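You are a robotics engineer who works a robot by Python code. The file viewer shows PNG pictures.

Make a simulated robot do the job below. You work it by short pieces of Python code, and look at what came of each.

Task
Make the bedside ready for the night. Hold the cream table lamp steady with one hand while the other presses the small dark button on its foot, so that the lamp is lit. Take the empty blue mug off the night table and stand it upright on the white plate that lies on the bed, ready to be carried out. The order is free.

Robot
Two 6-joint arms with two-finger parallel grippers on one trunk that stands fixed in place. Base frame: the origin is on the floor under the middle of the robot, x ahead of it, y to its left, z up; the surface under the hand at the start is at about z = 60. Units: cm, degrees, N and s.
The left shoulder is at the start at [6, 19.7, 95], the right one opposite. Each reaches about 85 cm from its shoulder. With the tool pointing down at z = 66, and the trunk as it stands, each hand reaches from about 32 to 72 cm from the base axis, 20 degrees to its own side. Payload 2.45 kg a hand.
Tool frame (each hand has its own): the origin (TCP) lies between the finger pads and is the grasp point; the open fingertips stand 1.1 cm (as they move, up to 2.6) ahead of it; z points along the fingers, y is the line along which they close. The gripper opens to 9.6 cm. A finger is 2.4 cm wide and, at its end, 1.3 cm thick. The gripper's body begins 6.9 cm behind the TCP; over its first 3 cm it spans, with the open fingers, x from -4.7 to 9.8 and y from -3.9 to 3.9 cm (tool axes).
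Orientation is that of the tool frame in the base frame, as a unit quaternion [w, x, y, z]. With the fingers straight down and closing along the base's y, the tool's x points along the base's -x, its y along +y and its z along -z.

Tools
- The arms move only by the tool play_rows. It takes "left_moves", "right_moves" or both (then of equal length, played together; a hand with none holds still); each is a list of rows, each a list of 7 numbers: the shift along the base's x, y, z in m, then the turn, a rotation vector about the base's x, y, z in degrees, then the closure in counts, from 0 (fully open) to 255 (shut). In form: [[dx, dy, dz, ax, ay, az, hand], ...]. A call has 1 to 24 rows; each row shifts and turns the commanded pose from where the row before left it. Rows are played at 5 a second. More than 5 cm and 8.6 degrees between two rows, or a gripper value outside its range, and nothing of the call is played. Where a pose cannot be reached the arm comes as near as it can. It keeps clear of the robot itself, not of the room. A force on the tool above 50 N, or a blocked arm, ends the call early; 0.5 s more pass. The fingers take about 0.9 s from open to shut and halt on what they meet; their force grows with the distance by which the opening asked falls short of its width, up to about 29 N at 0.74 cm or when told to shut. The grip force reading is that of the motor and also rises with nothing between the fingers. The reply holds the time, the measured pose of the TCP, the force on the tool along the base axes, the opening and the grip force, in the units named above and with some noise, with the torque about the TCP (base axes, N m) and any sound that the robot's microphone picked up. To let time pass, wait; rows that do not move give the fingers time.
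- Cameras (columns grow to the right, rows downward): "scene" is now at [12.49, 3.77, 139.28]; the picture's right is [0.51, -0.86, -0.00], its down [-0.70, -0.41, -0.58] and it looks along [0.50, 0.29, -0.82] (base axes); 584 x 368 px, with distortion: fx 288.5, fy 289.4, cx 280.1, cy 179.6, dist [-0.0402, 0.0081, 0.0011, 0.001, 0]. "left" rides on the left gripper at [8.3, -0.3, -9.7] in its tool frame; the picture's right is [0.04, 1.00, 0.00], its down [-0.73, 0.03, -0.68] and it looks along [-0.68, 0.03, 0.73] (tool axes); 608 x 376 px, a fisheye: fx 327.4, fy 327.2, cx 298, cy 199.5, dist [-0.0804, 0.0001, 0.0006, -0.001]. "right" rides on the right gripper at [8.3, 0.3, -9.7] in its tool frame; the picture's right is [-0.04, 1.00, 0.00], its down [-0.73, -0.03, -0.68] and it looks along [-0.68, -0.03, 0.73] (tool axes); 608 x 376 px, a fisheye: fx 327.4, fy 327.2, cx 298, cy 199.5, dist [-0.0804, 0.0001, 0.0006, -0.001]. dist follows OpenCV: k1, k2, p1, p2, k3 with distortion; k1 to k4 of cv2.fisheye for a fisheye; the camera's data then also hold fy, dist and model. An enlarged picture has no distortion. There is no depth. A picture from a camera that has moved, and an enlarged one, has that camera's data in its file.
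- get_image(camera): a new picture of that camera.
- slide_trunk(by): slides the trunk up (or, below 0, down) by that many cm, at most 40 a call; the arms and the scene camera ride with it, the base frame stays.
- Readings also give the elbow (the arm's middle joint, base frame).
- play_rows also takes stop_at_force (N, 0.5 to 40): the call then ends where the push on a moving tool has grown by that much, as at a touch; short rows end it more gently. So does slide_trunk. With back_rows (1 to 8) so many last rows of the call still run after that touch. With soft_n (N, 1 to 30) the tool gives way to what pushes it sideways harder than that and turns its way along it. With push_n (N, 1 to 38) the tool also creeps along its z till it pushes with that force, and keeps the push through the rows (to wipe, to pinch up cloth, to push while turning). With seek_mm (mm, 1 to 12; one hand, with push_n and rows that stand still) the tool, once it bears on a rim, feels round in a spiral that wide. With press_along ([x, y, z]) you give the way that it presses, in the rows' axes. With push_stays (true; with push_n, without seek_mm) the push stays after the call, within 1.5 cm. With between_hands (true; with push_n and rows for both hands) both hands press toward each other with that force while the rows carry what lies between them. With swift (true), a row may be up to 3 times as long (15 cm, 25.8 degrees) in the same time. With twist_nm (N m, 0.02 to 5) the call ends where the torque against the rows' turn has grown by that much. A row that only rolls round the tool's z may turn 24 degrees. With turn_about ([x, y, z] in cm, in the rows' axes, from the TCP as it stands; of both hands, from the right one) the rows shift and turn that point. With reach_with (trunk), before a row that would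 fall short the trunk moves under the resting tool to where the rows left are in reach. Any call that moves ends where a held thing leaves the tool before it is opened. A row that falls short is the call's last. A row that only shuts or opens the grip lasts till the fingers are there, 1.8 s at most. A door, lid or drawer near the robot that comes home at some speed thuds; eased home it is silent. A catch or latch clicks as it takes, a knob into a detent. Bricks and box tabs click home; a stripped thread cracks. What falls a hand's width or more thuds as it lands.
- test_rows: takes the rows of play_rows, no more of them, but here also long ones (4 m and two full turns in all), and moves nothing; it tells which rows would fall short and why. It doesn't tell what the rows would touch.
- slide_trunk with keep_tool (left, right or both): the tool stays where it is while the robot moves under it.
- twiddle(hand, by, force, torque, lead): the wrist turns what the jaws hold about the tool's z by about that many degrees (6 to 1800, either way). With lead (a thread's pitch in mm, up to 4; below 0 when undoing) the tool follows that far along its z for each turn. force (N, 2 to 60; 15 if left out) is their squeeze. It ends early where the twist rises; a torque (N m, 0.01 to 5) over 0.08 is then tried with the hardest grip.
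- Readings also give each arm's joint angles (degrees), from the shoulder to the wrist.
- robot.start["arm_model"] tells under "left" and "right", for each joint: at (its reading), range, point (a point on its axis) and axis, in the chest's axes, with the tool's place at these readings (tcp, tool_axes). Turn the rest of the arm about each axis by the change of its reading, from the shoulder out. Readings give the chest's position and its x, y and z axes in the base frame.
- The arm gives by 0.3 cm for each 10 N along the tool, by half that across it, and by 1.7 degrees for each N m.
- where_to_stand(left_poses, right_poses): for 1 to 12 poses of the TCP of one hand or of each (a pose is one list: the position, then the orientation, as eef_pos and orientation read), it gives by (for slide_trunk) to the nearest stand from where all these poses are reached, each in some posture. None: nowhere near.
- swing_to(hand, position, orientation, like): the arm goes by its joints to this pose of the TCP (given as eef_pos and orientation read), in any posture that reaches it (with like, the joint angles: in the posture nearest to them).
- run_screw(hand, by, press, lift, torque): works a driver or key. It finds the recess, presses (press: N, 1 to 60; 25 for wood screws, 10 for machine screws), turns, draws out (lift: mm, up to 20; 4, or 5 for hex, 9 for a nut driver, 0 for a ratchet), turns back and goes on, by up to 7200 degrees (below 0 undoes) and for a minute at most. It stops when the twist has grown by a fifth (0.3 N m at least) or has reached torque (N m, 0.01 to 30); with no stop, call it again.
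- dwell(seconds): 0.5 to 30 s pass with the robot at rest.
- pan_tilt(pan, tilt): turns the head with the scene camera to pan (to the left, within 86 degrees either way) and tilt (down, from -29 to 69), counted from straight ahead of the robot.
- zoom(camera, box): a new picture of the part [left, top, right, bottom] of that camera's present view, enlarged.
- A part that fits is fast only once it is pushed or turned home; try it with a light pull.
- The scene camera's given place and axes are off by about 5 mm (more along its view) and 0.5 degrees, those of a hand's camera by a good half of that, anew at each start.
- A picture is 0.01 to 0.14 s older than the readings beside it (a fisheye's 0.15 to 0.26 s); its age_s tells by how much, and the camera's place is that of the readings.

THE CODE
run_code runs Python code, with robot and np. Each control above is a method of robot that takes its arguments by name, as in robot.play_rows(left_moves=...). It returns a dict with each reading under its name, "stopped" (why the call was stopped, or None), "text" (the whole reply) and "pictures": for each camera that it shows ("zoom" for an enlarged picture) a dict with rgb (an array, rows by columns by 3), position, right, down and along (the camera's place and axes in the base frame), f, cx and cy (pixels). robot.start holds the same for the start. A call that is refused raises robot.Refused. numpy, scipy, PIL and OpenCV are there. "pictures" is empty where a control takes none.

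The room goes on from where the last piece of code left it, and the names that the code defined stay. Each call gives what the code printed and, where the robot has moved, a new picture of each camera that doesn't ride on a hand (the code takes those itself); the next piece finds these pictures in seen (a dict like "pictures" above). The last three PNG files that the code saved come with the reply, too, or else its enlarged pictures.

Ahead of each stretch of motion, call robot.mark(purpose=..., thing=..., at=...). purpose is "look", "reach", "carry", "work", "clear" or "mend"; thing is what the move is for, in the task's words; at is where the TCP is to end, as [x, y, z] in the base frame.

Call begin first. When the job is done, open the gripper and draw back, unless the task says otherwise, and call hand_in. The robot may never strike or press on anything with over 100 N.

Request:
begin()

```text
The code runs in /workdir/runs/start0.
clock: 0.0
left_eef_pos: [48.87, 39.45, 90.64]
left_orientation: [0.0, 0.0, 1.0, 0.0]
left_ft_force: [-0.2, -0.8, 0.2]
left_ft_torque: [0.01, -0.01, -0.04]
left_width: 9.64
left_grasp_force: 0.1
left_joint angles: [16.1, 23.1, 0.0, 85.4, -20.9, 67.1, -8.6]
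left_elbow: [21.57, 34.25, 121.2]
right_eef_pos: [43.78, 2.6, 90.07]
right_orientation: [0.0, 0.0, 1.0, -0.001]
right_ft_force: [0.2, 0.2, -0.1]
right_ft_torque: [-0.01, 0.0, 0.01]
right_width: 9.58
right_grasp_force: 0.0
right_joint angles: [-35.6, 36.2, 0.0, 95.0, -18.4, 62.0, 46.2]
right_elbow: [24.51, -16.03, 122.96]
trunk travel left (down, up): [-42.5, 16.5]
chest position: [-0.03, -0.04, 94.78]
chest axes: [[1.0, 0.0, -0.0006], [0.0, 1.0, 0.0], [0.0006, 0.0, 1.0]]
head pan, tilt: [30.5, 54.8]
at 0 s; pictures: scene
```

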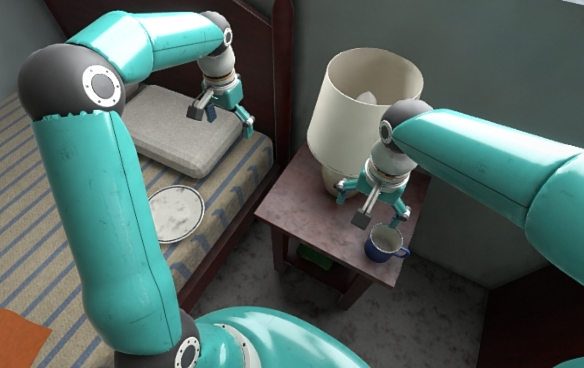

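```python
from PIL import Image
import json
print(robot.start.keys())
print(robot.start['arm_model'])
def save(p,name,s=1):
    im=Image.fromarray(p['rgb'])
    if s!=1: im=im.resize((int(im.width*s),int(im.height*s)),Image.LANCZOS)
    im.save(name)
def info(p):
    return {k:v for k,v in p.items() if k!='rgb'}
S0=robot.start['pictures']['scene']; print(info(S0))
L0=robot.get_image(camera='left')['pictures']['left']; R0=robot.get_image(camera='right')['pictures']['right']
print(info(L0));print(info(R0))
save(L0,'l.png',2);save(R0,'r.png',2);save(S0,'s.png',2)
```

```text
dict_keys(['stopped', 'text', 'clock', 'left_eef_pos', 'left_orientation', 'left_ft_force', 'left_ft_torque', 'left_width', 'left_grasp_force', 'left_joint angles', 'left_elbow', 'right_eef_pos', 'right_orientation', 'right_ft_force', 'right_ft_torque', 'right_width', 'right_grasp_force', 'right_joint angles', 'right_elbow', 'trunk travel left (down, up)', 'chest position', 'chest axes', 'head pan, tilt', 'pictures', 'arm_model'])
{'left': {'at': [16.08, 23.13, 0.0, 85.4, -20.93, 67.1, -8.61], 'range': [[-129.0, 129.0], [-84.0, 118.0], [0.0, 0.0], [2.0, 147.0], [-164.0, 164.0], [-115.0, 115.0], [-172.0, 172.0]], 'point': [[5.95, 14.29, -14.7], [5.94, 19.72, 0.15], [9.73, 23.91, 8.46], [21.7, 34.07, 26.22], [31.1, 36.77, 25.73], [48.77, 39.44, 18.2], [48.78, 39.44, 11.2]], 'axis': [[-0.0006, 0.3429, 0.9394], [-0.2767, 0.9026, -0.3296], [0.0, 0.0, 0.0], [-0.2767, 0.9026, -0.3296], [-0.9113, -0.1377, 0.3881], [-0.1495, 0.9888, -0.0004], [-0.0011, 0.0003, 1.0]], 'slides': [False, False, False, False, False, False, False], 'tcp': [48.8, 39.43, -3.96], 'tool_axes': [[-1.0, 0.0001, -0.0011], [0.0001, 1.0, -0.0003], [0.0011, -0.0003, -1.0]]}, 'right': {'at': [-35.59, 36.22, 0.0, 95.04, -18.41, 62.0, 46.18], 'range':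 [[-129.0, 129.0], [-84.0, 118.0], [0.0, 0.0], [2.0, 147.0], [-164.0, 164.0], [-115.0, 115.0], [-172.0, 172.0]], 'point': [[5.95, -14.3, -14.7], [5.94, -19.72, 0.15], [10.76, -19.26, 8.95], [24.34, -15.88, 28.08], [31.83, -9.71, 26.78], [43.69, 2.65, 17.68], [43.69, 2.65, 10.68]], 'axis': [[0.0006, 0.3429, -0.9394], [-0.5822, 0.7639, 0.2785], [0.0, 0.0, 0.0], [-0.5822, 0.7639, 0.2785], [0.6116, 0.6371, -0.4691], [-0.7216, 0.6924, -0.0004], [0.0005, 0.0, -1.0]], 'slides': [False, False, False, False, False, False, False], 'tcp': [43.7, 2.65, -4.48], 'tool_axes': [[-1.0, 0.0, -0.0005], [0.0, 1.0, 0.0], [0.0005, 0.0, -1.0]]}}
{'position': array([ 12.49,   3.77, 139.28]), 'right': array([ 5.070e-01, -8.619e-01, -3.000e-04]), 'down': array([-0.7049, -0.4144, -0.5757]), 'along': array([ 0.4961,  0.2921, -0.8177]), 'f': 288.5, 'cx': 280.1, 'cy': 179.6, 'fy': 289.4, 'dist': array([-0.0402,  0.0081,  0.0011,  0.001 ,  0.    ]), 'model': 'radial', 'age_s': 0.015}
{'position': array([ 40.68,  39.07, 100.4 ]), 'right': array([-0.0389,  0.9992,  0.0015]), 'down': array([0.7339, 0.0275, 0.6788]), 'along': array([ 0.6781,  0.0274, -0.7344]), 'f': 327.4, 'cx': 298.0, 'cy': 199.5, 'fy': 327.2, 'dist': array([-0.0804,  0.0001,  0.0006, -0.001 ]), 'model': 'fisheye', 'age_s': 0.223}
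{'position': array([35.49,  3.05, 99.9 ]), 'right': array([3.980e-02, 9.992e-01, 8.000e-04]), 'down': array([ 0.734 , -0.0297,  0.6785]), 'along': array([ 0.678 , -0.0264, -0.7346]), 'f': 327.4, 'cx': 298.0, 'cy': 199.5, 'fy': 327.2, 'dist': array([-0.0804,  0.0001,  0.0006, -0.001 ]), 'model': 'fisheye', 'age_s': 0.184}
at 0 s; pictures: l.png, r.png, s.png
```

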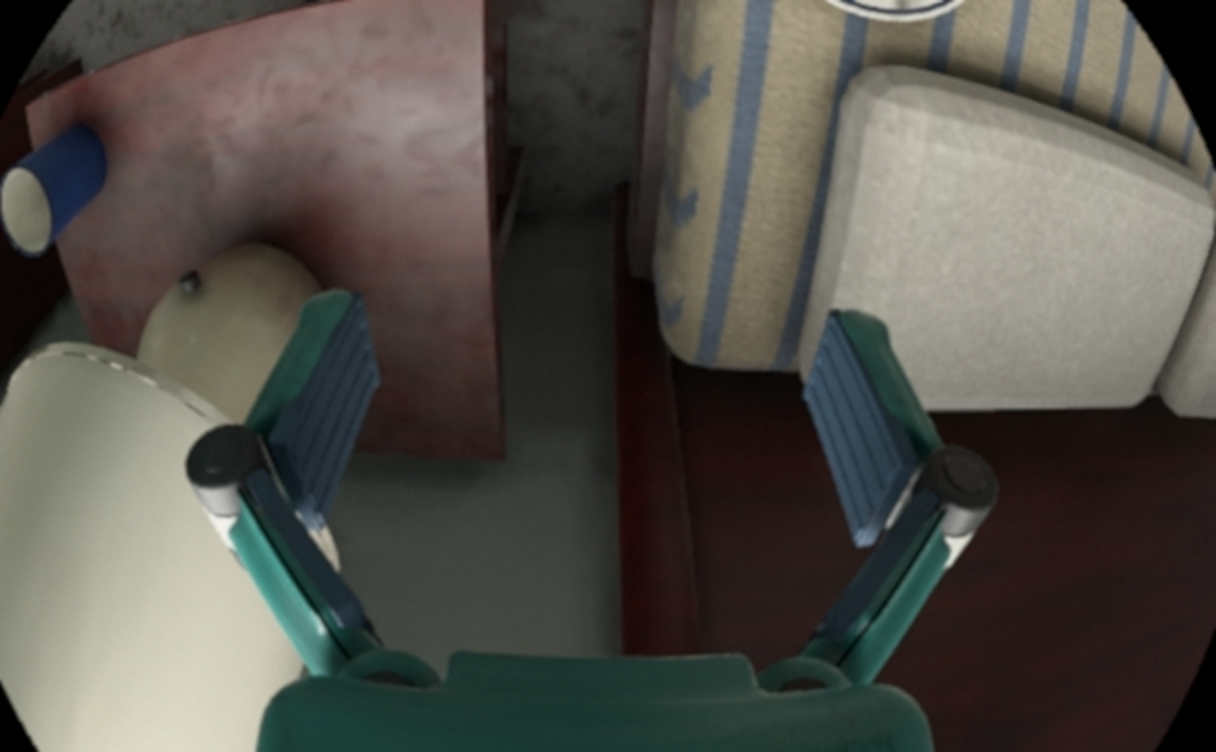

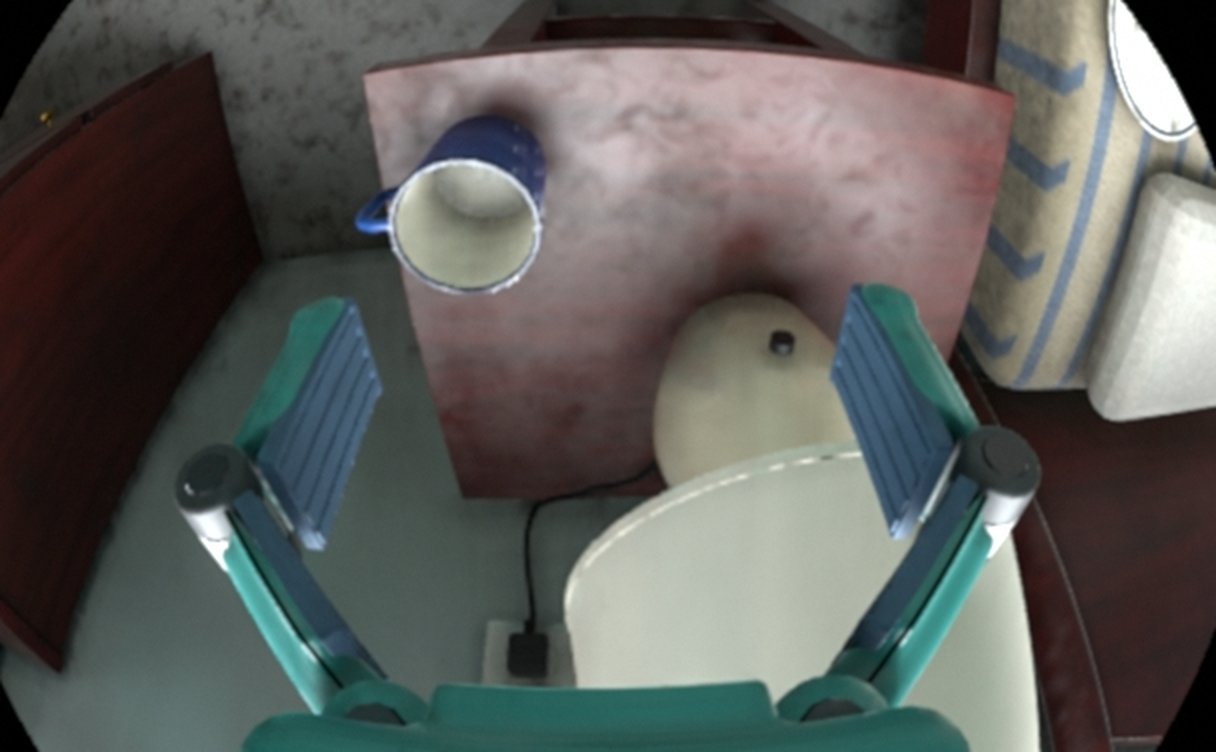

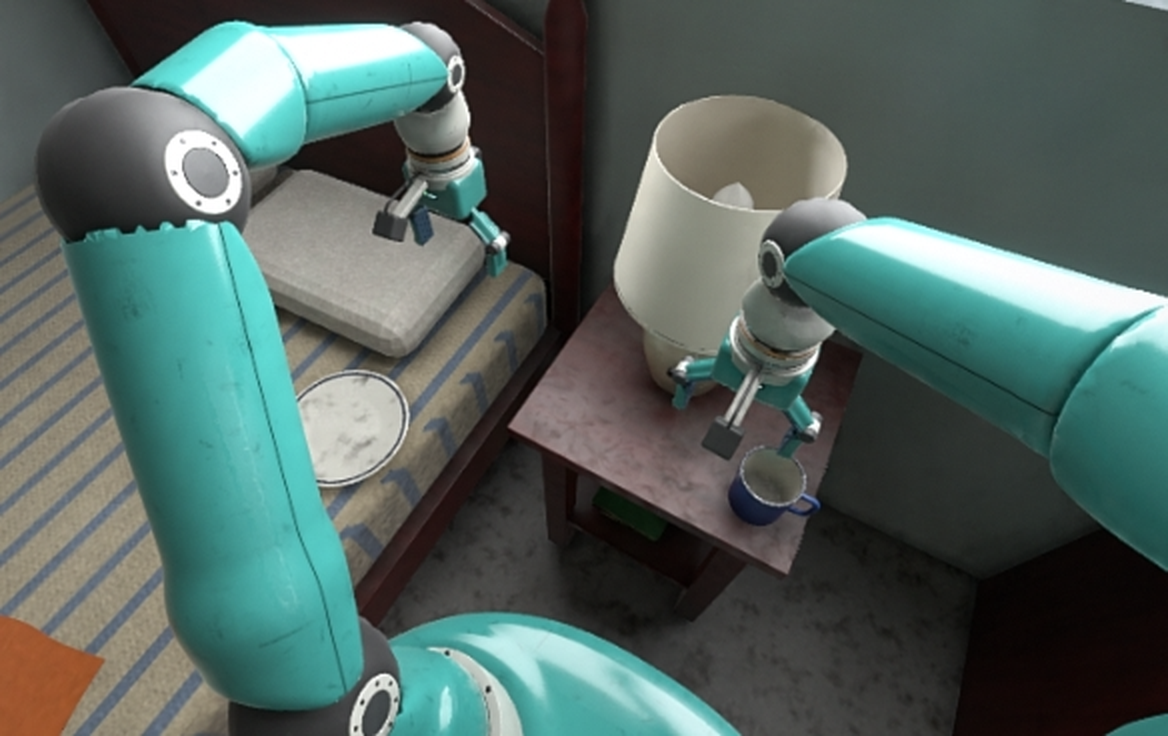

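```python
import cv2
from scipy.spatial.transform import Rotation as Rot
from scipy.optimize import least_squares
np.set_printoptions(precision=2,suppress=True,linewidth=150)
def Kof(p): return np.array([[p['f'],0,p['cx']],[0,p.get('fy',p['f']),p['cy']],[0,0,1.]])
def Rof(p): return np.array([p['right'],p['down'],p['along']]).T
def ray(p,u,v):
    pt=np.array([[[u,v]]],float); m=p.get('model')
    if m=='fisheye': n=cv2.fisheye.undistortPoints(pt,Kof(p),np.array(p['dist'],float))[0,0]
    elif m=='radial': n=cv2.undistortPoints(pt,Kof(p),np.array(p['dist'],float))[0,0]
    else: n=[(u-p['cx'])/p['f'],(v-p['cy'])/p.get('fy',p['f'])]
    d=Rof(p)@np.array([n[0],n[1],1]); return np.array(p['position'],float),d/np.linalg.norm(d)
def proj(p,X):
    X=np.atleast_2d(X).astype(float); c=(X-p['position'])@Rof(p); m=p.get('model')
    if m=='fisheye':
        r=np.hypot(c[:,0],c[:,1]); th=np.arctan2(r,c[:,2]); k=p['dist']
        td=th*(1+k[0]*th**2+k[1]*th**4+k[2]*th**6+k[3]*th**8); s=td/np.maximum(r,1e-9)
        return np.c_[p['f']*c[:,0]*s+p['cx'],p['fy']*c[:,1]*s+p['cy']]
    d=np.array(p['dist'],float) if m=='radial' else np.zeros(5)
    return cv2.projectPoints(c,np.zeros(3),np.zeros(3),Kof(p),d)[0][:,0]
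def onz(p,u,v,z):
    o,d=ray(p,u,v); return o+d*(z-o[2])/d[2]
def tri(*obs):
    A=np.zeros((3,3));b=np.zeros(3);rs=[ray(*o) for o in obs]
    for o,d in rs:
        M=np.eye(3)-np.outer(d,d);A+=M;b+=M@o
    X=np.linalg.solve(A,b)
    return X,[round(float(np.linalg.norm(np.cross(X-o,d))),2) for o,d in rs]
h=lambda u,v:((u-.5)/2,(v-.5)/2)
print('button',tri((L0,*h(189,284)),(R0,*h(782,343))))
print('table FL',tri((S0,*h(510,427)),(R0,*h(1015,96))))
print('table FR',tri((S0,*h(786,572)),(R0,*h(364,75)),(L0,*h(26,105))))
print('table BR',tri((S0,*h(862,353)),(R0,*h(463,497))))
Z1=robot.zoom(camera='scene',box=[280,30,450,280])['pictures']['zoom'];print(info(Z1),Z1['rgb'].shape);save(Z1,'z1.png')
Z2=robot.zoom(camera='right',box=[290,120,470,260])['pictures']['zoom'];print(info(Z2),Z2['rgb'].shape);save(Z2,'z2.png')
Z3=robot.zoom(camera='left',box=[40,100,200,240])['pictures']['zoom'];print(info(Z3),Z3['rgb'].shape);save(Z3,'z3.png')
```

```text
button (array([59.53, 13.35, 69.64]), [0.24, 0.24])
table FL (array([43.19, 30.49, 64.29]), [0.64, 0.64])
table FR (array([ 44.12, -11.38,  61.13]), [1.24, 0.98, 0.59])
table BR (array([ 91.24, -13.14,  55.66]), [0.99, 0.99])
{'position': array([ 12.49,   3.77, 139.28]), 'right': array([ 0.51, -0.86, -0.  ]), 'down': array([-0.7 , -0.41, -0.58]), 'along': array([ 0.5 ,  0.29, -0.82]), 'f': 422.4, 'cx': 164.9, 'cy': 223.6, 'age_s': 0.015} (372, 584, 3)
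{'position': array([35.49,  3.05, 99.9 ]), 'right': array([0.04, 1.  , 0.  ]), 'down': array([ 0.73, -0.03,  0.68]), 'along': array([ 0.68, -0.03, -0.73]), 'f': 949.7, 'cx': 23.6, 'cy': 337.6, 'age_s': 0.184} (608, 608, 3)
{'position': array([ 40.68,  39.07, 100.4 ]), 'right': array([-0.04,  1.  ,  0.  ]), 'down': array([0.73, 0.03, 0.68]), 'along': array([ 0.68,  0.03, -0.73]), 'f': 696.1, 'cx': 825.2, 'cy': 402.1, 'age_s': 0.223} (608, 608, 3)
at 0 s; pictures: z1.png, z2.png, z3.png
```

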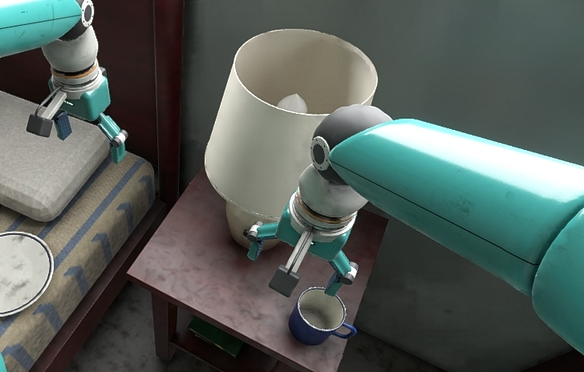

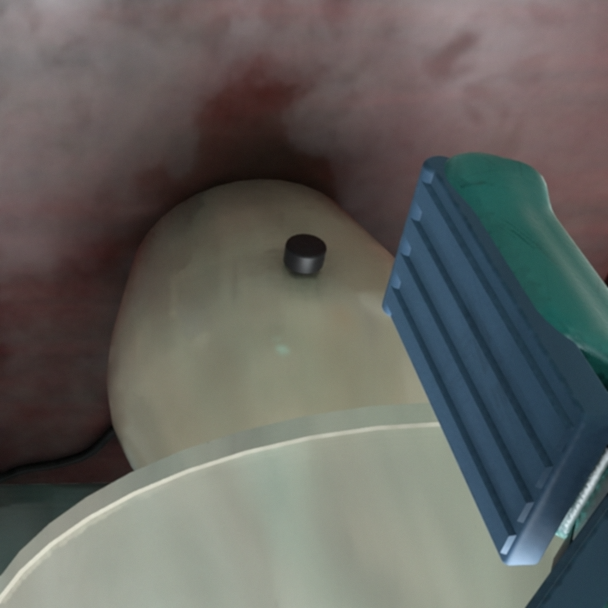

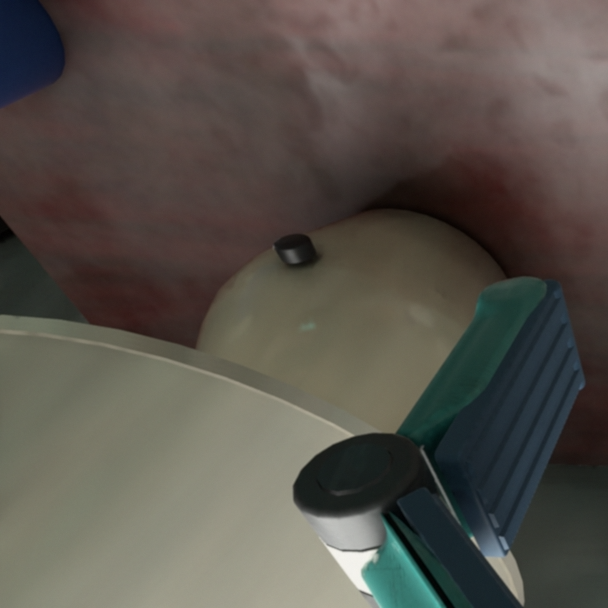

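```python
def zoom(cam,box,name=None,s=1):
    p=robot.zoom(camera=cam,box=box)['pictures']['zoom']
    if name: save(p,name,s)
    return p
Zm=zoom('scene',[340,210,440,273],'z1.png',2)
Zp=zoom('scene',[125,180,230,246],'z2.png',2)
Zl=zoom('scene',[290,140,400,210],'z3.png',2)
```

```text
at 0 s; pictures: z1.png, z2.png, z3.png
```

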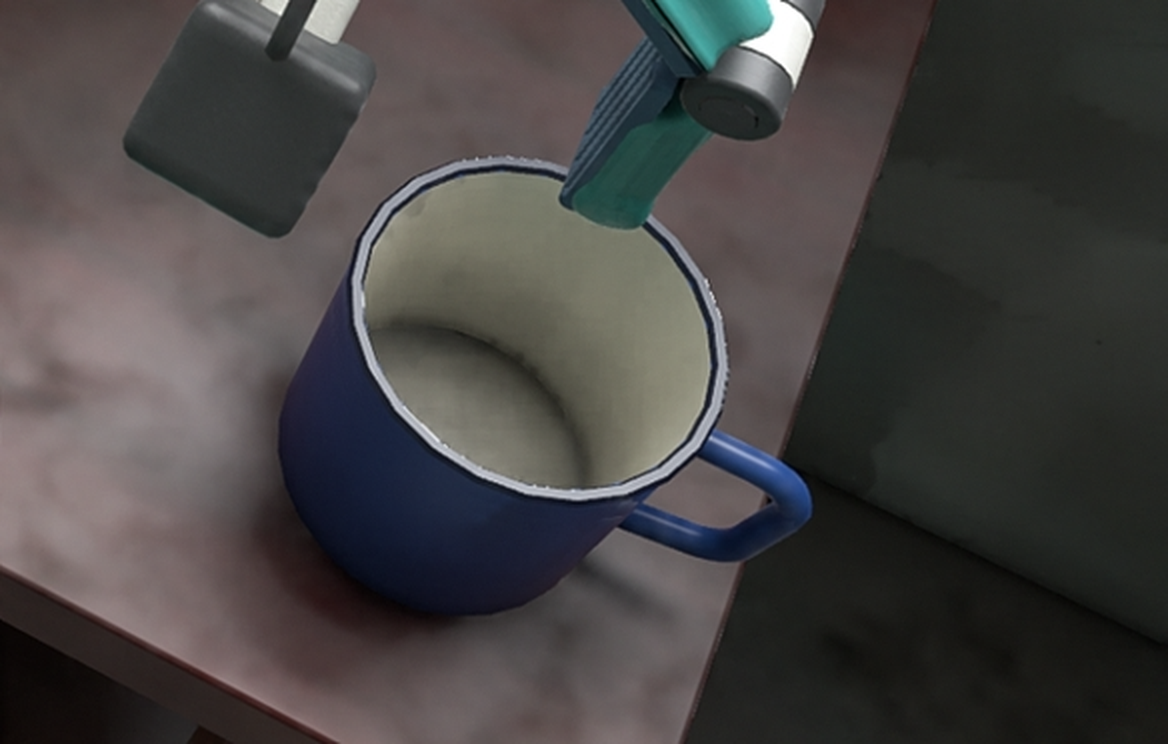

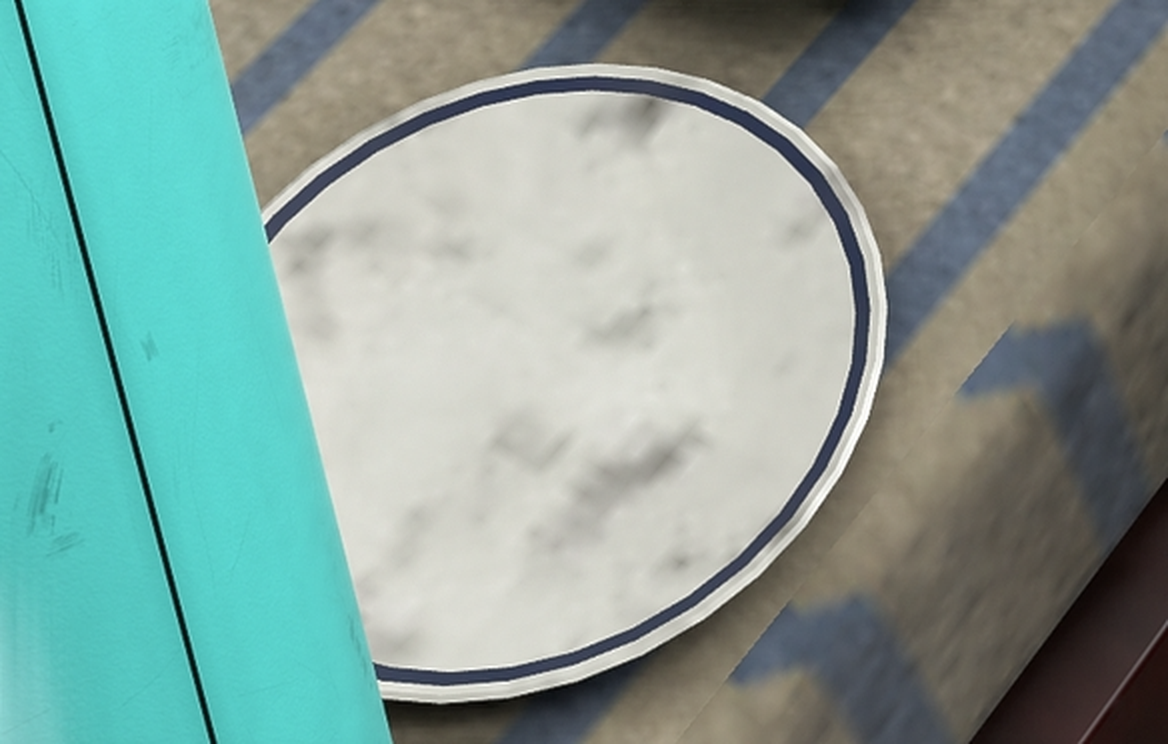

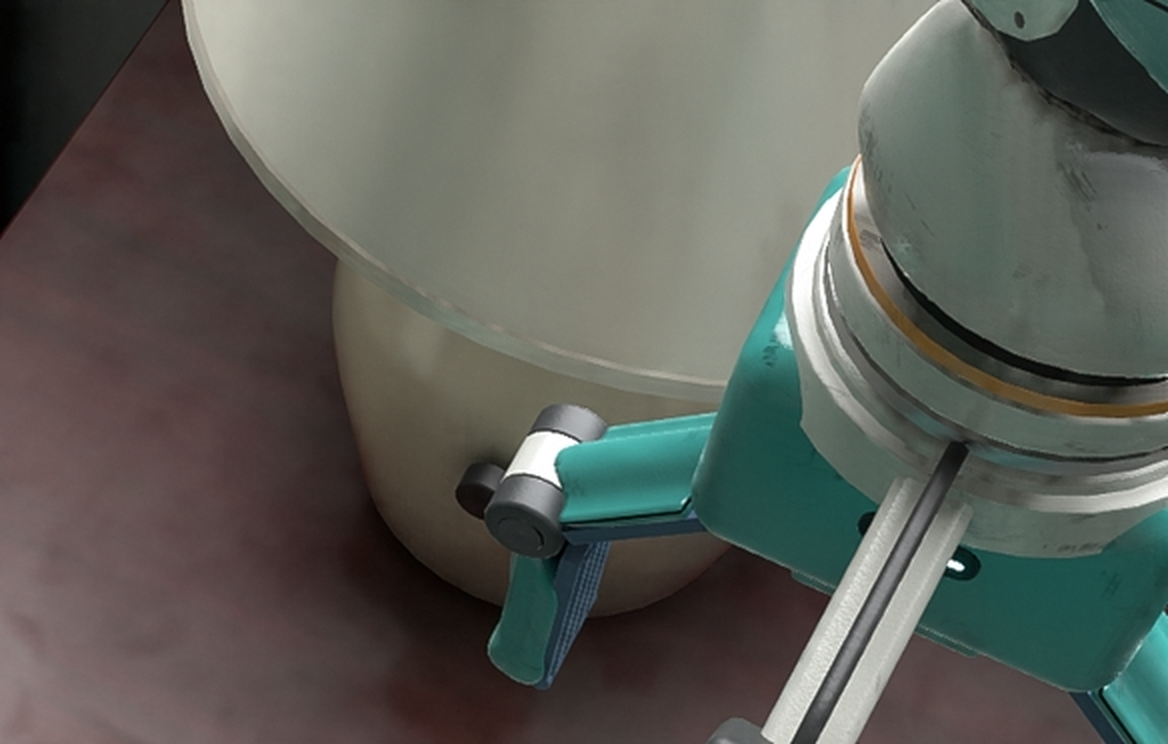

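```python
ZRm=zoom('right',[170,40,290,160],'z4.png',1.5)
ZLm=zoom('left',[0,40,90,130],'z5.png',1.5)
ZRp=zoom('right',[500,0,608,108],'z6.png',1.5)
```

```text
at 0 s; pictures: z4.png, z5.png, z6.png
```

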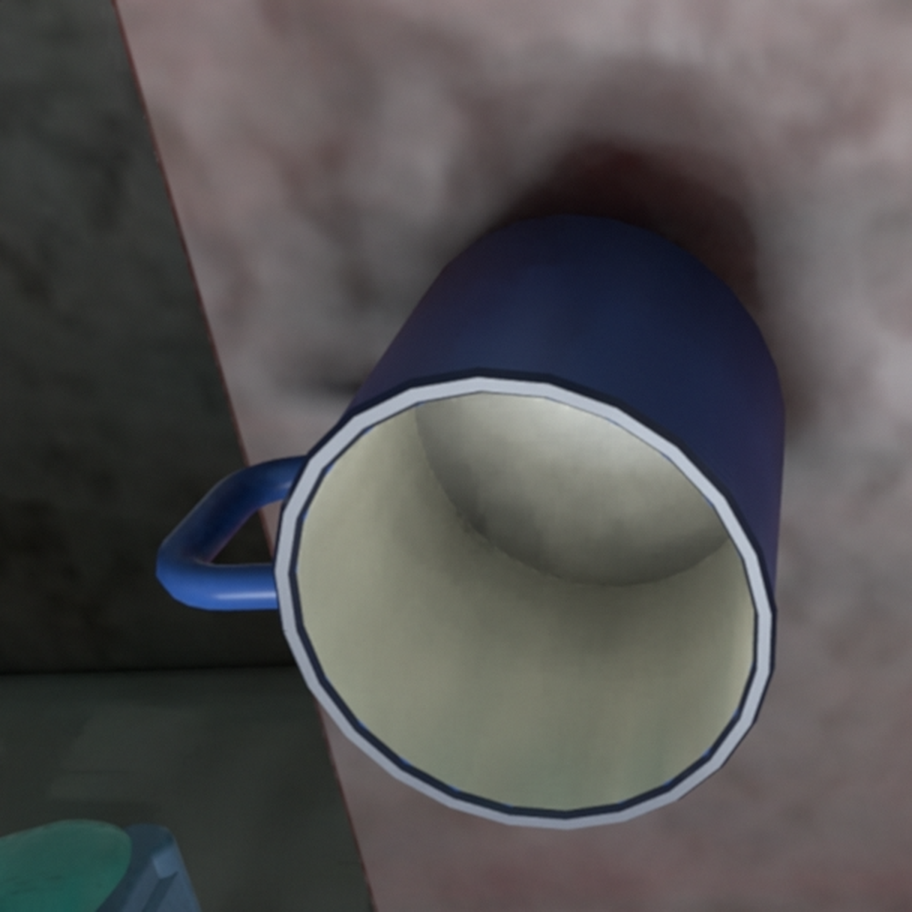

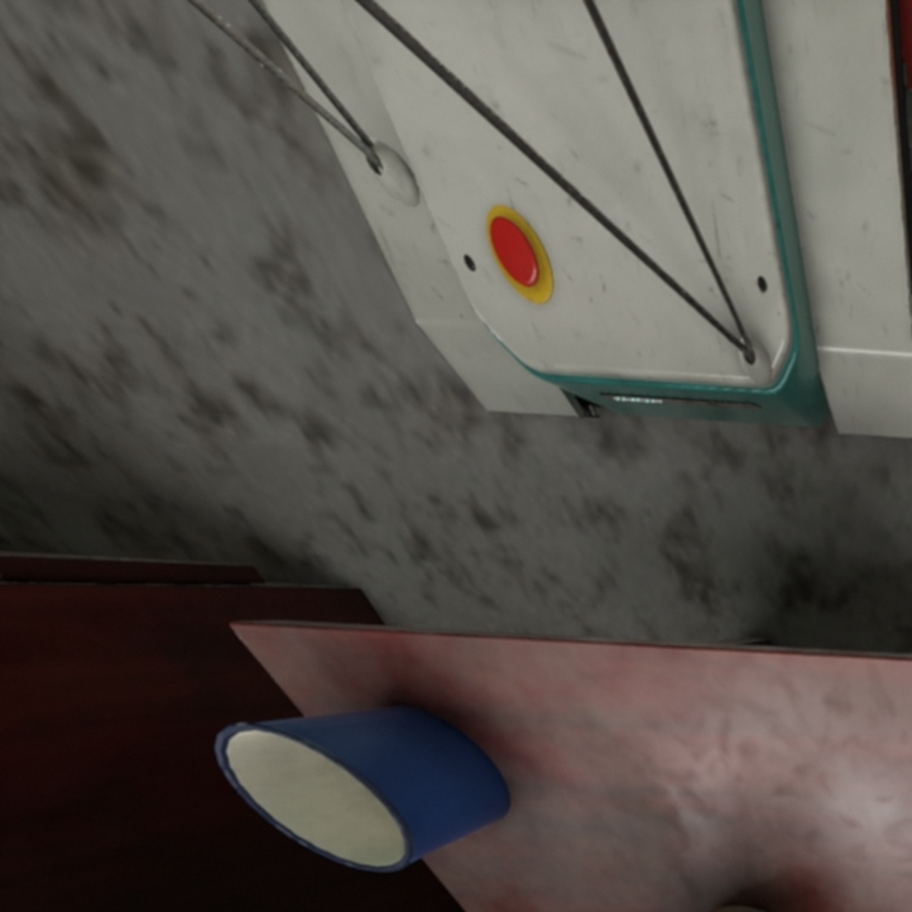

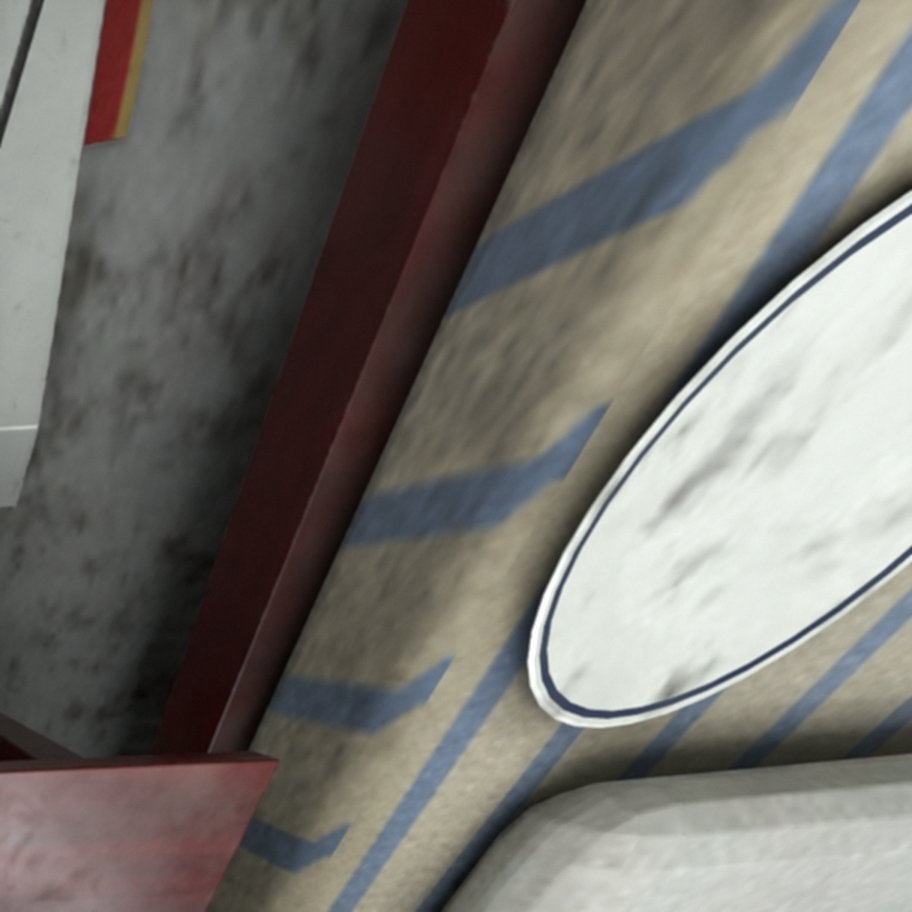

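```python
ZLp=zoom('left',[360,0,540,40],'z4.png',1.5)
ZLt=zoom('left',[150,0,330,40],'z5.png',1.5)
Zs=zoom('scene',[295,40,435,190],'z6.png',2)
```

```text
at 0 s; pictures: z4.png, z5.png, z6.png
```

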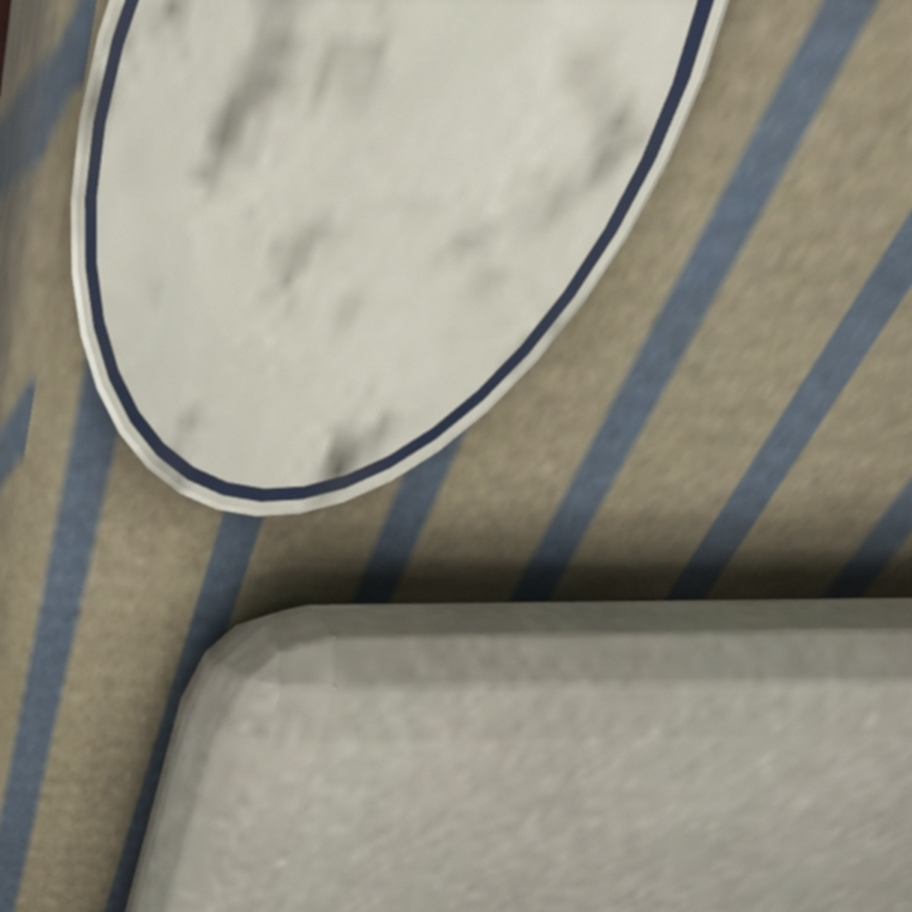

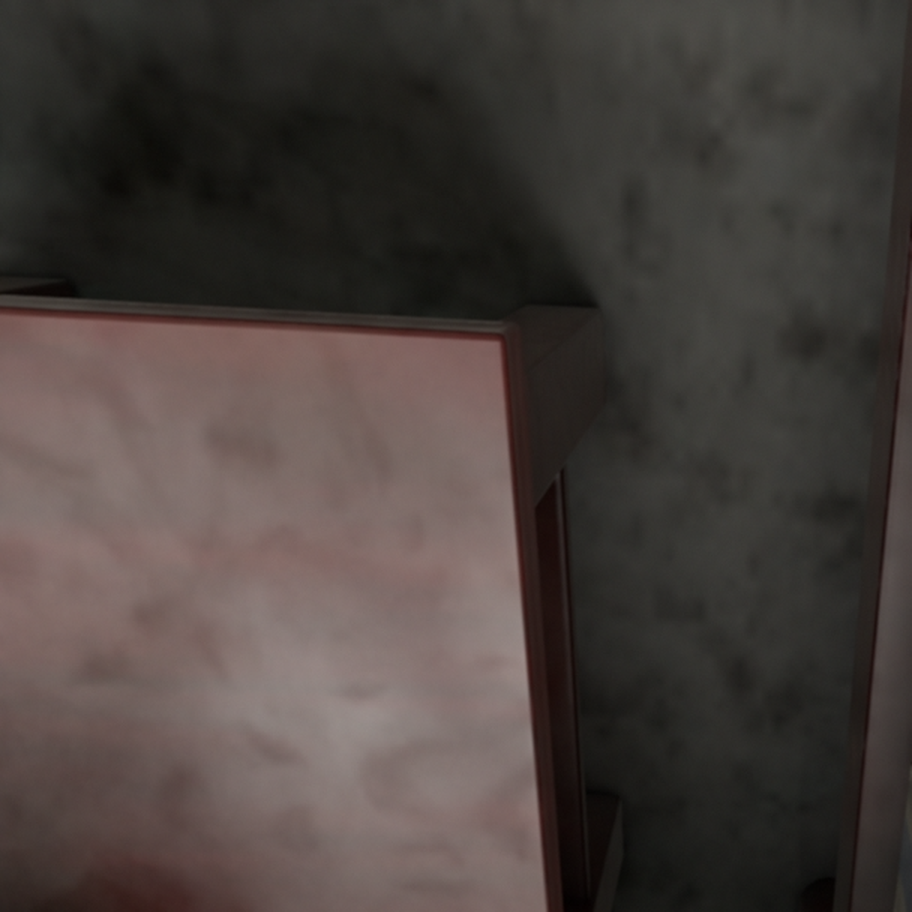

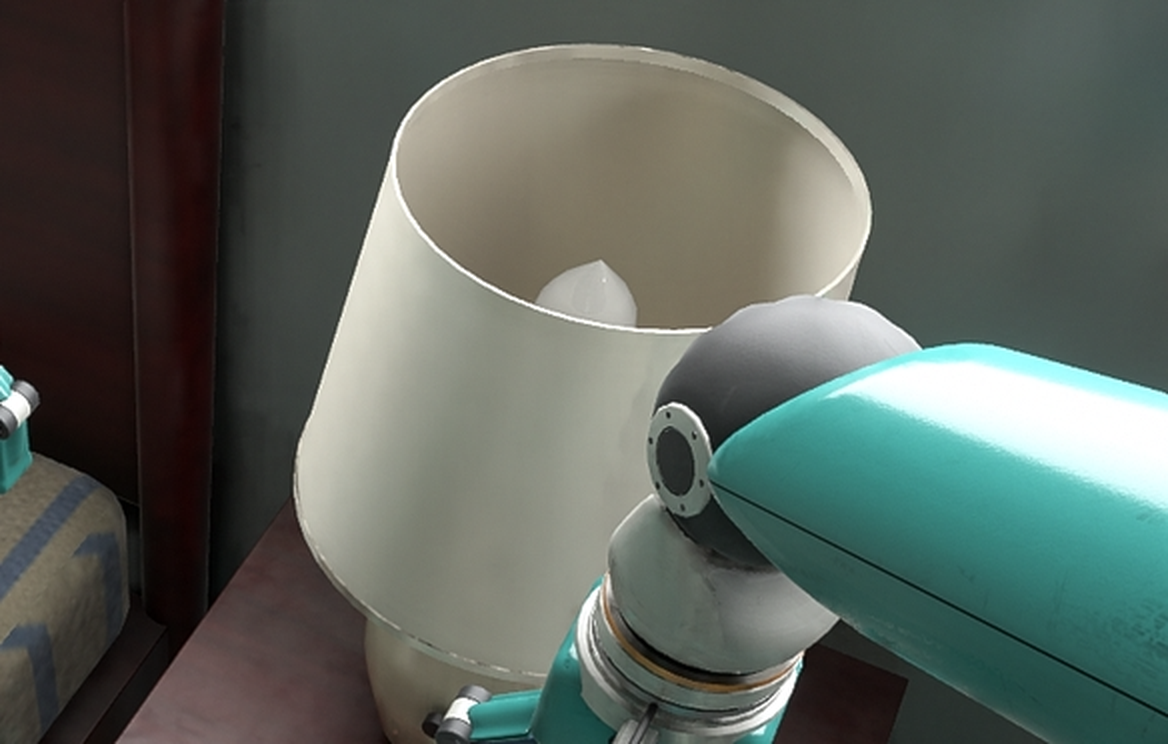

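```python
def sc(pts,s): return [((u+.5)/s-.5,(v+.5)/s-.5) for u,v in pts]
pts={'FL':[('L',ZLt,sc([(503,337)],1.5)),('R',ZRp,sc([(277,761)],1.5)),('S',Z1,[(128,273)])],
'FR':[('L',ZLm,sc([(231,626)],1.5)),('R',R0,sc([(364,75)],2)),('S',S0,sc([(786,572)],2))],
'BR':[('S',Zs,sc([(907,681)],2)),('R',R0,sc([(463,497)],2))],
'BL':[('L',L0,sc([(501,459)],2))],
'btn':[('R',Z2,[(305.5,245)]),('L',Z3,[(292,242)]),('S',Zl,sc([(476,496)],2))]}
circ={'mug':[('S',Zm,sc([(357,285),(366,243),(390,205),(430,177),(500,163),(560,172),(680,250),(712,310),(722,365),(712,415),(680,458),(635,485),(585,495),(530,490),(475,470),(420,430),(380,375)],2)),
('R',ZRm,sc([(285,570),(292,515),(315,465),(360,420),(420,393),(482,384),(550,390),(615,413),(675,452),(722,503),(752,560),(765,615),(762,670),(745,720),(712,762),(672,795),(620,815),(565,822),(510,816),(455,800),(400,770),(350,730),(315,682),(292,628)],1.5)),
('L',ZLm,sc([(221,750),(240,726),(300,745),(350,778),(395,825),(408,855),(390,868),(340,858),(290,830),(245,790)],1.5))],
'plate':[('S',Zp,sc([(272,228),(350,160),(450,108),(590,83),(700,100),(790,152),(845,225),(862,310),(845,420),(785,520),(690,603),(570,660),(450,679),(380,672)],2)),
('L',ZLp,sc([(130,5),(100,120),(90,220),(98,330),(130,410),(190,475),(265,495),(340,482),(420,445),(500,375),(570,292),(640,178),(705,5)],1.5)),
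('R',ZRp,sc([(905,213),(800,292),(700,385),(620,485),(565,575),(543,655),(560,700),(600,714),(680,700),(780,650),(905,558)],1.5))],
'top':[('S',Zs,sc([(394,160),(410,110),(470,66),(590,44),(700,60),(800,108),(855,165),(871,215),(858,262),(830,290),(700,331),(640,331),(560,315),(480,280),(420,225)],2))],
'bot':[('S',Zl,sc([(183,20),(200,85),(230,140),(280,205),(340,260),(420,315),(520,360),(620,388),(720,400)],2)),
('R',Z2,[(0,575),(60,520),(135,470),(210,440),(290,417),(370,406),(425,404)]),
('L',Z3,[(0,316),(80,322),(160,338),(230,362),(300,390),(385,432)])]}
ci={'S':0,'L':1,'R':2}
def cray(x,c,p,u,v):
    o,d=ray(p,u,v);k=ci[c]*6
    return o+x[k:k+3],Rot.from_rotvec(np.radians(x[k+3:k+6])).apply(d)
def unpack(x):
    y=x[18:]
    zt=y[0]
    P={'FL':np.r_[y[1:3],zt],'FR':np.r_[y[3:5],zt],'BR':np.r_[y[5:7],zt],'BL':np.r_[y[7:9],zt],'btn':y[9:12]}
    C={'mug':y[12:16],'plate':y[16:20],'bot':y[20:24],'top':np.r_[y[20:22],y[24:26]]}
    return P,C
def res(x):
    P,C=unpack(x);r=list(x[:18]/np.array([.4]*3+[.4]*3+([.25]*3+[.25]*3)*2))
    for k,ob in pts.items():
        for c,p,uv in ob:
            o,d=cray(x,c,p,*uv[0]);w=P[k]-o;r+=list(np.cross(w/np.linalg.norm(w),d)/.002)
    for k,ob in circ.items():
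        for c,p,uv in ob:
            for u,v in uv:
                o,d=cray(x,c,p,u,v);t=(C[k][2]-o[2])/d[2];X=o+t*d
                r.append((np.linalg.norm(X[:2]-C[k][:2])-C[k][3])/t/.003)
    return np.array(r)
x0=np.r_[np.zeros(18),62,44,31,44,-11,84,-11,84,31,59,13,70, 50,-4,70,4, 35,60,55,10, 67,13,82,13,102,10]
sol=least_squares(res,x0,loss='soft_l1');X0=sol.x
print(X0[:18].reshape(3,6));P,C=unpack(X0);print(P);print(C);print(np.sqrt(np.mean(sol.fun**2)))
print(np.sqrt(np.diag(np.linalg.inv(sol.jac.T@sol.jac)))[18:])
foot=[('R',Z2,[(133,468),(115,425),(108,370),(115,320),(128,275),(145,235),(175,205),(215,186),(260,179),(300,185),(335,203),(365,232),(392,258)]),
('L',Z3,[(197,345),(205,315),(225,283),(250,260),(320,228),(355,214),(390,209),(430,215),(465,235),(495,260),(508,278)]),
('S',Zl,sc([(337,262),(332,310),(340,370),(355,440),(372,500),(400,545),(445,582),(495,603),(600,616),(650,604),(700,575),(728,548)],2))]
for z in np.arange(60,86,1.):
    out=[]
    for c,p,uv in foot:
        rr=[]
        for u,v in uv:
            o,d=cray(X0,c,p,u,v);X=o+d*(z-o[2])/d[2];rr.append(np.linalg.norm(X[:2]-C['bot'][:2]))
        out.append(min(rr))
    print(z,np.array(out))
```

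```text
[[-0.4   0.13  0.15  0.12  0.64 -0.56]
 [-0.13 -0.15  0.21 -0.22  0.08  0.05]
 [ 0.54  0.08 -0.44 -0.24 -0.34  0.03]]
{'FL': array([44.08, 32.28, 60.69]), 'FR': array([ 44.03, -11.8 ,  60.69]), 'BR': array([ 84.82, -11.92,  60.69]), 'BL': array([85.1 , 31.83, 60.69]), 'btn': array([59.11, 13.16, 69.92])}
{'mug': array([51.74, -4.58, 69.28,  4.01]), 'plate': array([33.16, 58.49, 54.91, 10.2 ]), 'bot': array([67.57, 13.13, 82.41, 12.93]), 'top': array([ 67.57,  13.13, 102.25,   9.98])}
0.5877200038548732
[0.59 0.33 0.29 0.36 0.39 0.71 0.42 0.73 0.33 0.38 0.24 0.5  0.36 0.3  0.53 0.05 0.34 0.5  0.7  0.12 0.43 0.23 0.42 0.21 0.34 0.13]
60.0 [4.9  4.68 5.  ]
61.0 [5.6  5.48 5.64]
62.0 [6.03 6.05 6.11]
63.0 [6.29 6.41 6.31]
64.0 [6.47 6.53 6.57]
65.0 [6.76 6.77 6.9 ]
66.0 [6.99 7.14 7.05]
67.0 [7.23 7.6  7.27]
68.0 [7.38 7.49 7.47]
69.0 [7.52 7.56 7.5 ]
70.0 [7.34 7.46 7.55]
71.0 [7.26 7.27 7.68]
72.0 [6.87 6.95 7.88]
73.0 [6.68 6.5  8.16]
74.0 [6.71 6.32 8.5 ]
75.0 [6.96 6.45 8.9 ]
76.0 [7.42 6.86 9.35]
77.0 [8.04 7.51 9.85]
78.0 [ 8.8   8.34 10.38]
79.0 [ 9.66  9.3  10.94]
80.0 [10.59 10.36 11.53]
81.0 [11.58 11.49 12.14]
82.0 [12.62 12.68 12.77]
83.0 [13.69 13.9  13.42]
84.0 [14.79 15.15 14.08]
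85.0 [15.91 16.42 14.75]
at 0 s; pictures: none, as the robot has not moved
```

```python
AM=robot.start['arm_model']; last=robot.start
ACT=[0,1,3,4,5,6]
def fk(hand,q,chest=None,full=False):
    m=AM[hand]; chest=np.array(last['chest position']) if chest is None else np.array(chest)
    R=np.eye(3);t=np.zeros(3);J=[]
    for i in range(7):
        p=np.array(m['point'][i]);a=np.array(m['axis'][i]);J.append(R@p+t+chest)
        if np.linalg.norm(a)<.5: continue
        Ri=Rot.from_rotvec(a/np.linalg.norm(a)*np.radians(q[i]-m['at'][i])).as_matrix()
        t=R@(p-Ri@p)+t;R=R@Ri
    pos=R@np.array(m['tcp'])+t+chest;Rt=R@np.array(m['tool_axes']).T
    return (pos,Rt,np.array(J)) if full else (pos,Rt)
def ik(hand,pos,Rt,q0,chest=None):
    rg=np.array(AM[hand]['range'])[ACT]
    def f(x):
        q=np.zeros(7);q[ACT]=x;p,R=fk(hand,q,chest)
        return np.r_[p-pos,Rot.from_matrix(R@Rt.T).as_rotvec()*30]
    s=least_squares(f,np.clip(np.array(q0,float)[ACT],rg[:,0]+.01,rg[:,1]-.01),bounds=(rg[:,0],rg[:,1]))
    q=np.zeros(7);q[ACT]=s.x;return q,np.linalg.norm(s.fun)
RD=np.diag([-1.,1,-1])
def ori(yaw,down,roll=0):
    # tool z heads along yaw, 'down' degrees below level; roll 0 = camera on the under side
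    return Rot.from_euler('z',yaw,degrees=True).as_matrix()@Rot.from_euler('y',-(90-down),degrees=True).as_matrix()@RD@Rot.from_euler('z',roll,degrees=True).as_matrix()
def quat(R):
    x,y,z,w=Rot.from_matrix(R).as_quat();return [float(w),float(x),float(y),float(z)]
def Rq(q): return Rot.from_quat([q[1],q[2],q[3],q[0]]).as_matrix()
o,d=cray(X0,'S',Zs,300,130);print('bulb tip',o+d*(67.57-o[0])/d[0])
qL=last['left_joint angles'];qR=last['right_joint angles']
def sols(hand,pos,R,chest=None):
    out=[]
    q0=np.array(last[hand+'_joint angles'],float)
    for a,b,c in [(0,60,0),(0,-60,0),(120,60,-120),(-120,60,120),(120,60,120),(-120,60,-120),(90,-60,90),(-90,-60,-90),(90,-60,-90),(-90,-60,90)]:
        q1=q0.copy();q1[4:]=a,b,c;q,e=ik(hand,np.array(pos,float),R,q1,chest)
        if e<.05 and not any(np.abs(q-o).max()<2 for o in out): out.append(q)
    return out
for yaw in(-30,-45,-60,-75):
    for q in sols('left',[67.6,13.1,77],ori(yaw,0)): print('L',yaw,q,fk('left',q,full=True)[2][[3,5]].ravel())
for yaw in(0,15,30):
    R=ori(yaw,25);p=np.array([59.1,13.15,69.9])-2.6*R[:,2]
    for q in sols('right',p,R): print('R',yaw,q,fk('right',q,full=True)[2][[3,5]].ravel())
```

```text
bulb tip [67.57 13.17 97.76]
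L -30 [ 13.74  65.16   0.    97.54 -45.7  -67.6   -5.06] [ 36.87  30.51 102.54  48.41  24.18  76.99]
L -45 [  17.73   66.64    0.     86.24  110.01   64.47 -168.25] [ 36.53  32.31 101.    51.94  28.77  77.  ]
L -45 [ 17.72  66.65   0.    86.23 -69.97 -64.47  11.73] [ 36.53  32.3  101.    51.93  28.77  76.99]
L -60 [  19.6    71.51    0.     69.12   87.84   69.17 -148.73] [36.89 32.53 97.98 56.52 32.29 77.  ]
L -60 [ 19.59  71.52   0.    69.12 -92.15 -69.18  31.26] [36.89 32.52 97.98 56.52 32.29 76.99]
L -75 [  19.76   82.41    0.     40.88   71.69   82.58 -128.12] [37.59 30.68 91.9  61.87 34.51 77.  ]
L -75 [  19.75   82.43    0.     40.86 -108.3   -82.58   51.87] [37.59 30.67 91.89 61.87 34.51 76.99]
R 0 [ -40.15   78.89    0.     94.79 -128.44   62.54  152.67] [ 31.54  -0.46 105.15  36.66  13.15  80.36]
R 0 [-40.13  78.88   0.    94.82  51.55 -62.56 -27.32] [ 31.54  -0.47 105.15  36.66  13.15  80.36]
R 15 [-33.    74.68   0.   103.75  28.5  -60.08 -23.  ] [ 33.77  -4.62 106.24  37.42   7.34  80.36]
R 15 [ -33.02   74.69    0.    103.74 -151.48   60.06  157.01] [ 33.76  -4.61 106.24  37.42   7.34  80.36]
R 30 [-24.49  71.44   0.   107.23   4.89 -55.12 -21.  ] [ 35.81  -9.46 106.47  39.67   1.93  80.36]
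at 0 s; pictures: none, as the robot has not moved
```

```python
Zg=zoom('scene',[170,50,280,145],'z4.png',2)
Za=zoom('right',[260,130,580,376],'z5.png',1.5)
Zb=zoom('left',[0,100,260,376],'z6.png',1.5)
```

```text
at 0 s; pictures: z4.png, z5.png, z6.png
```

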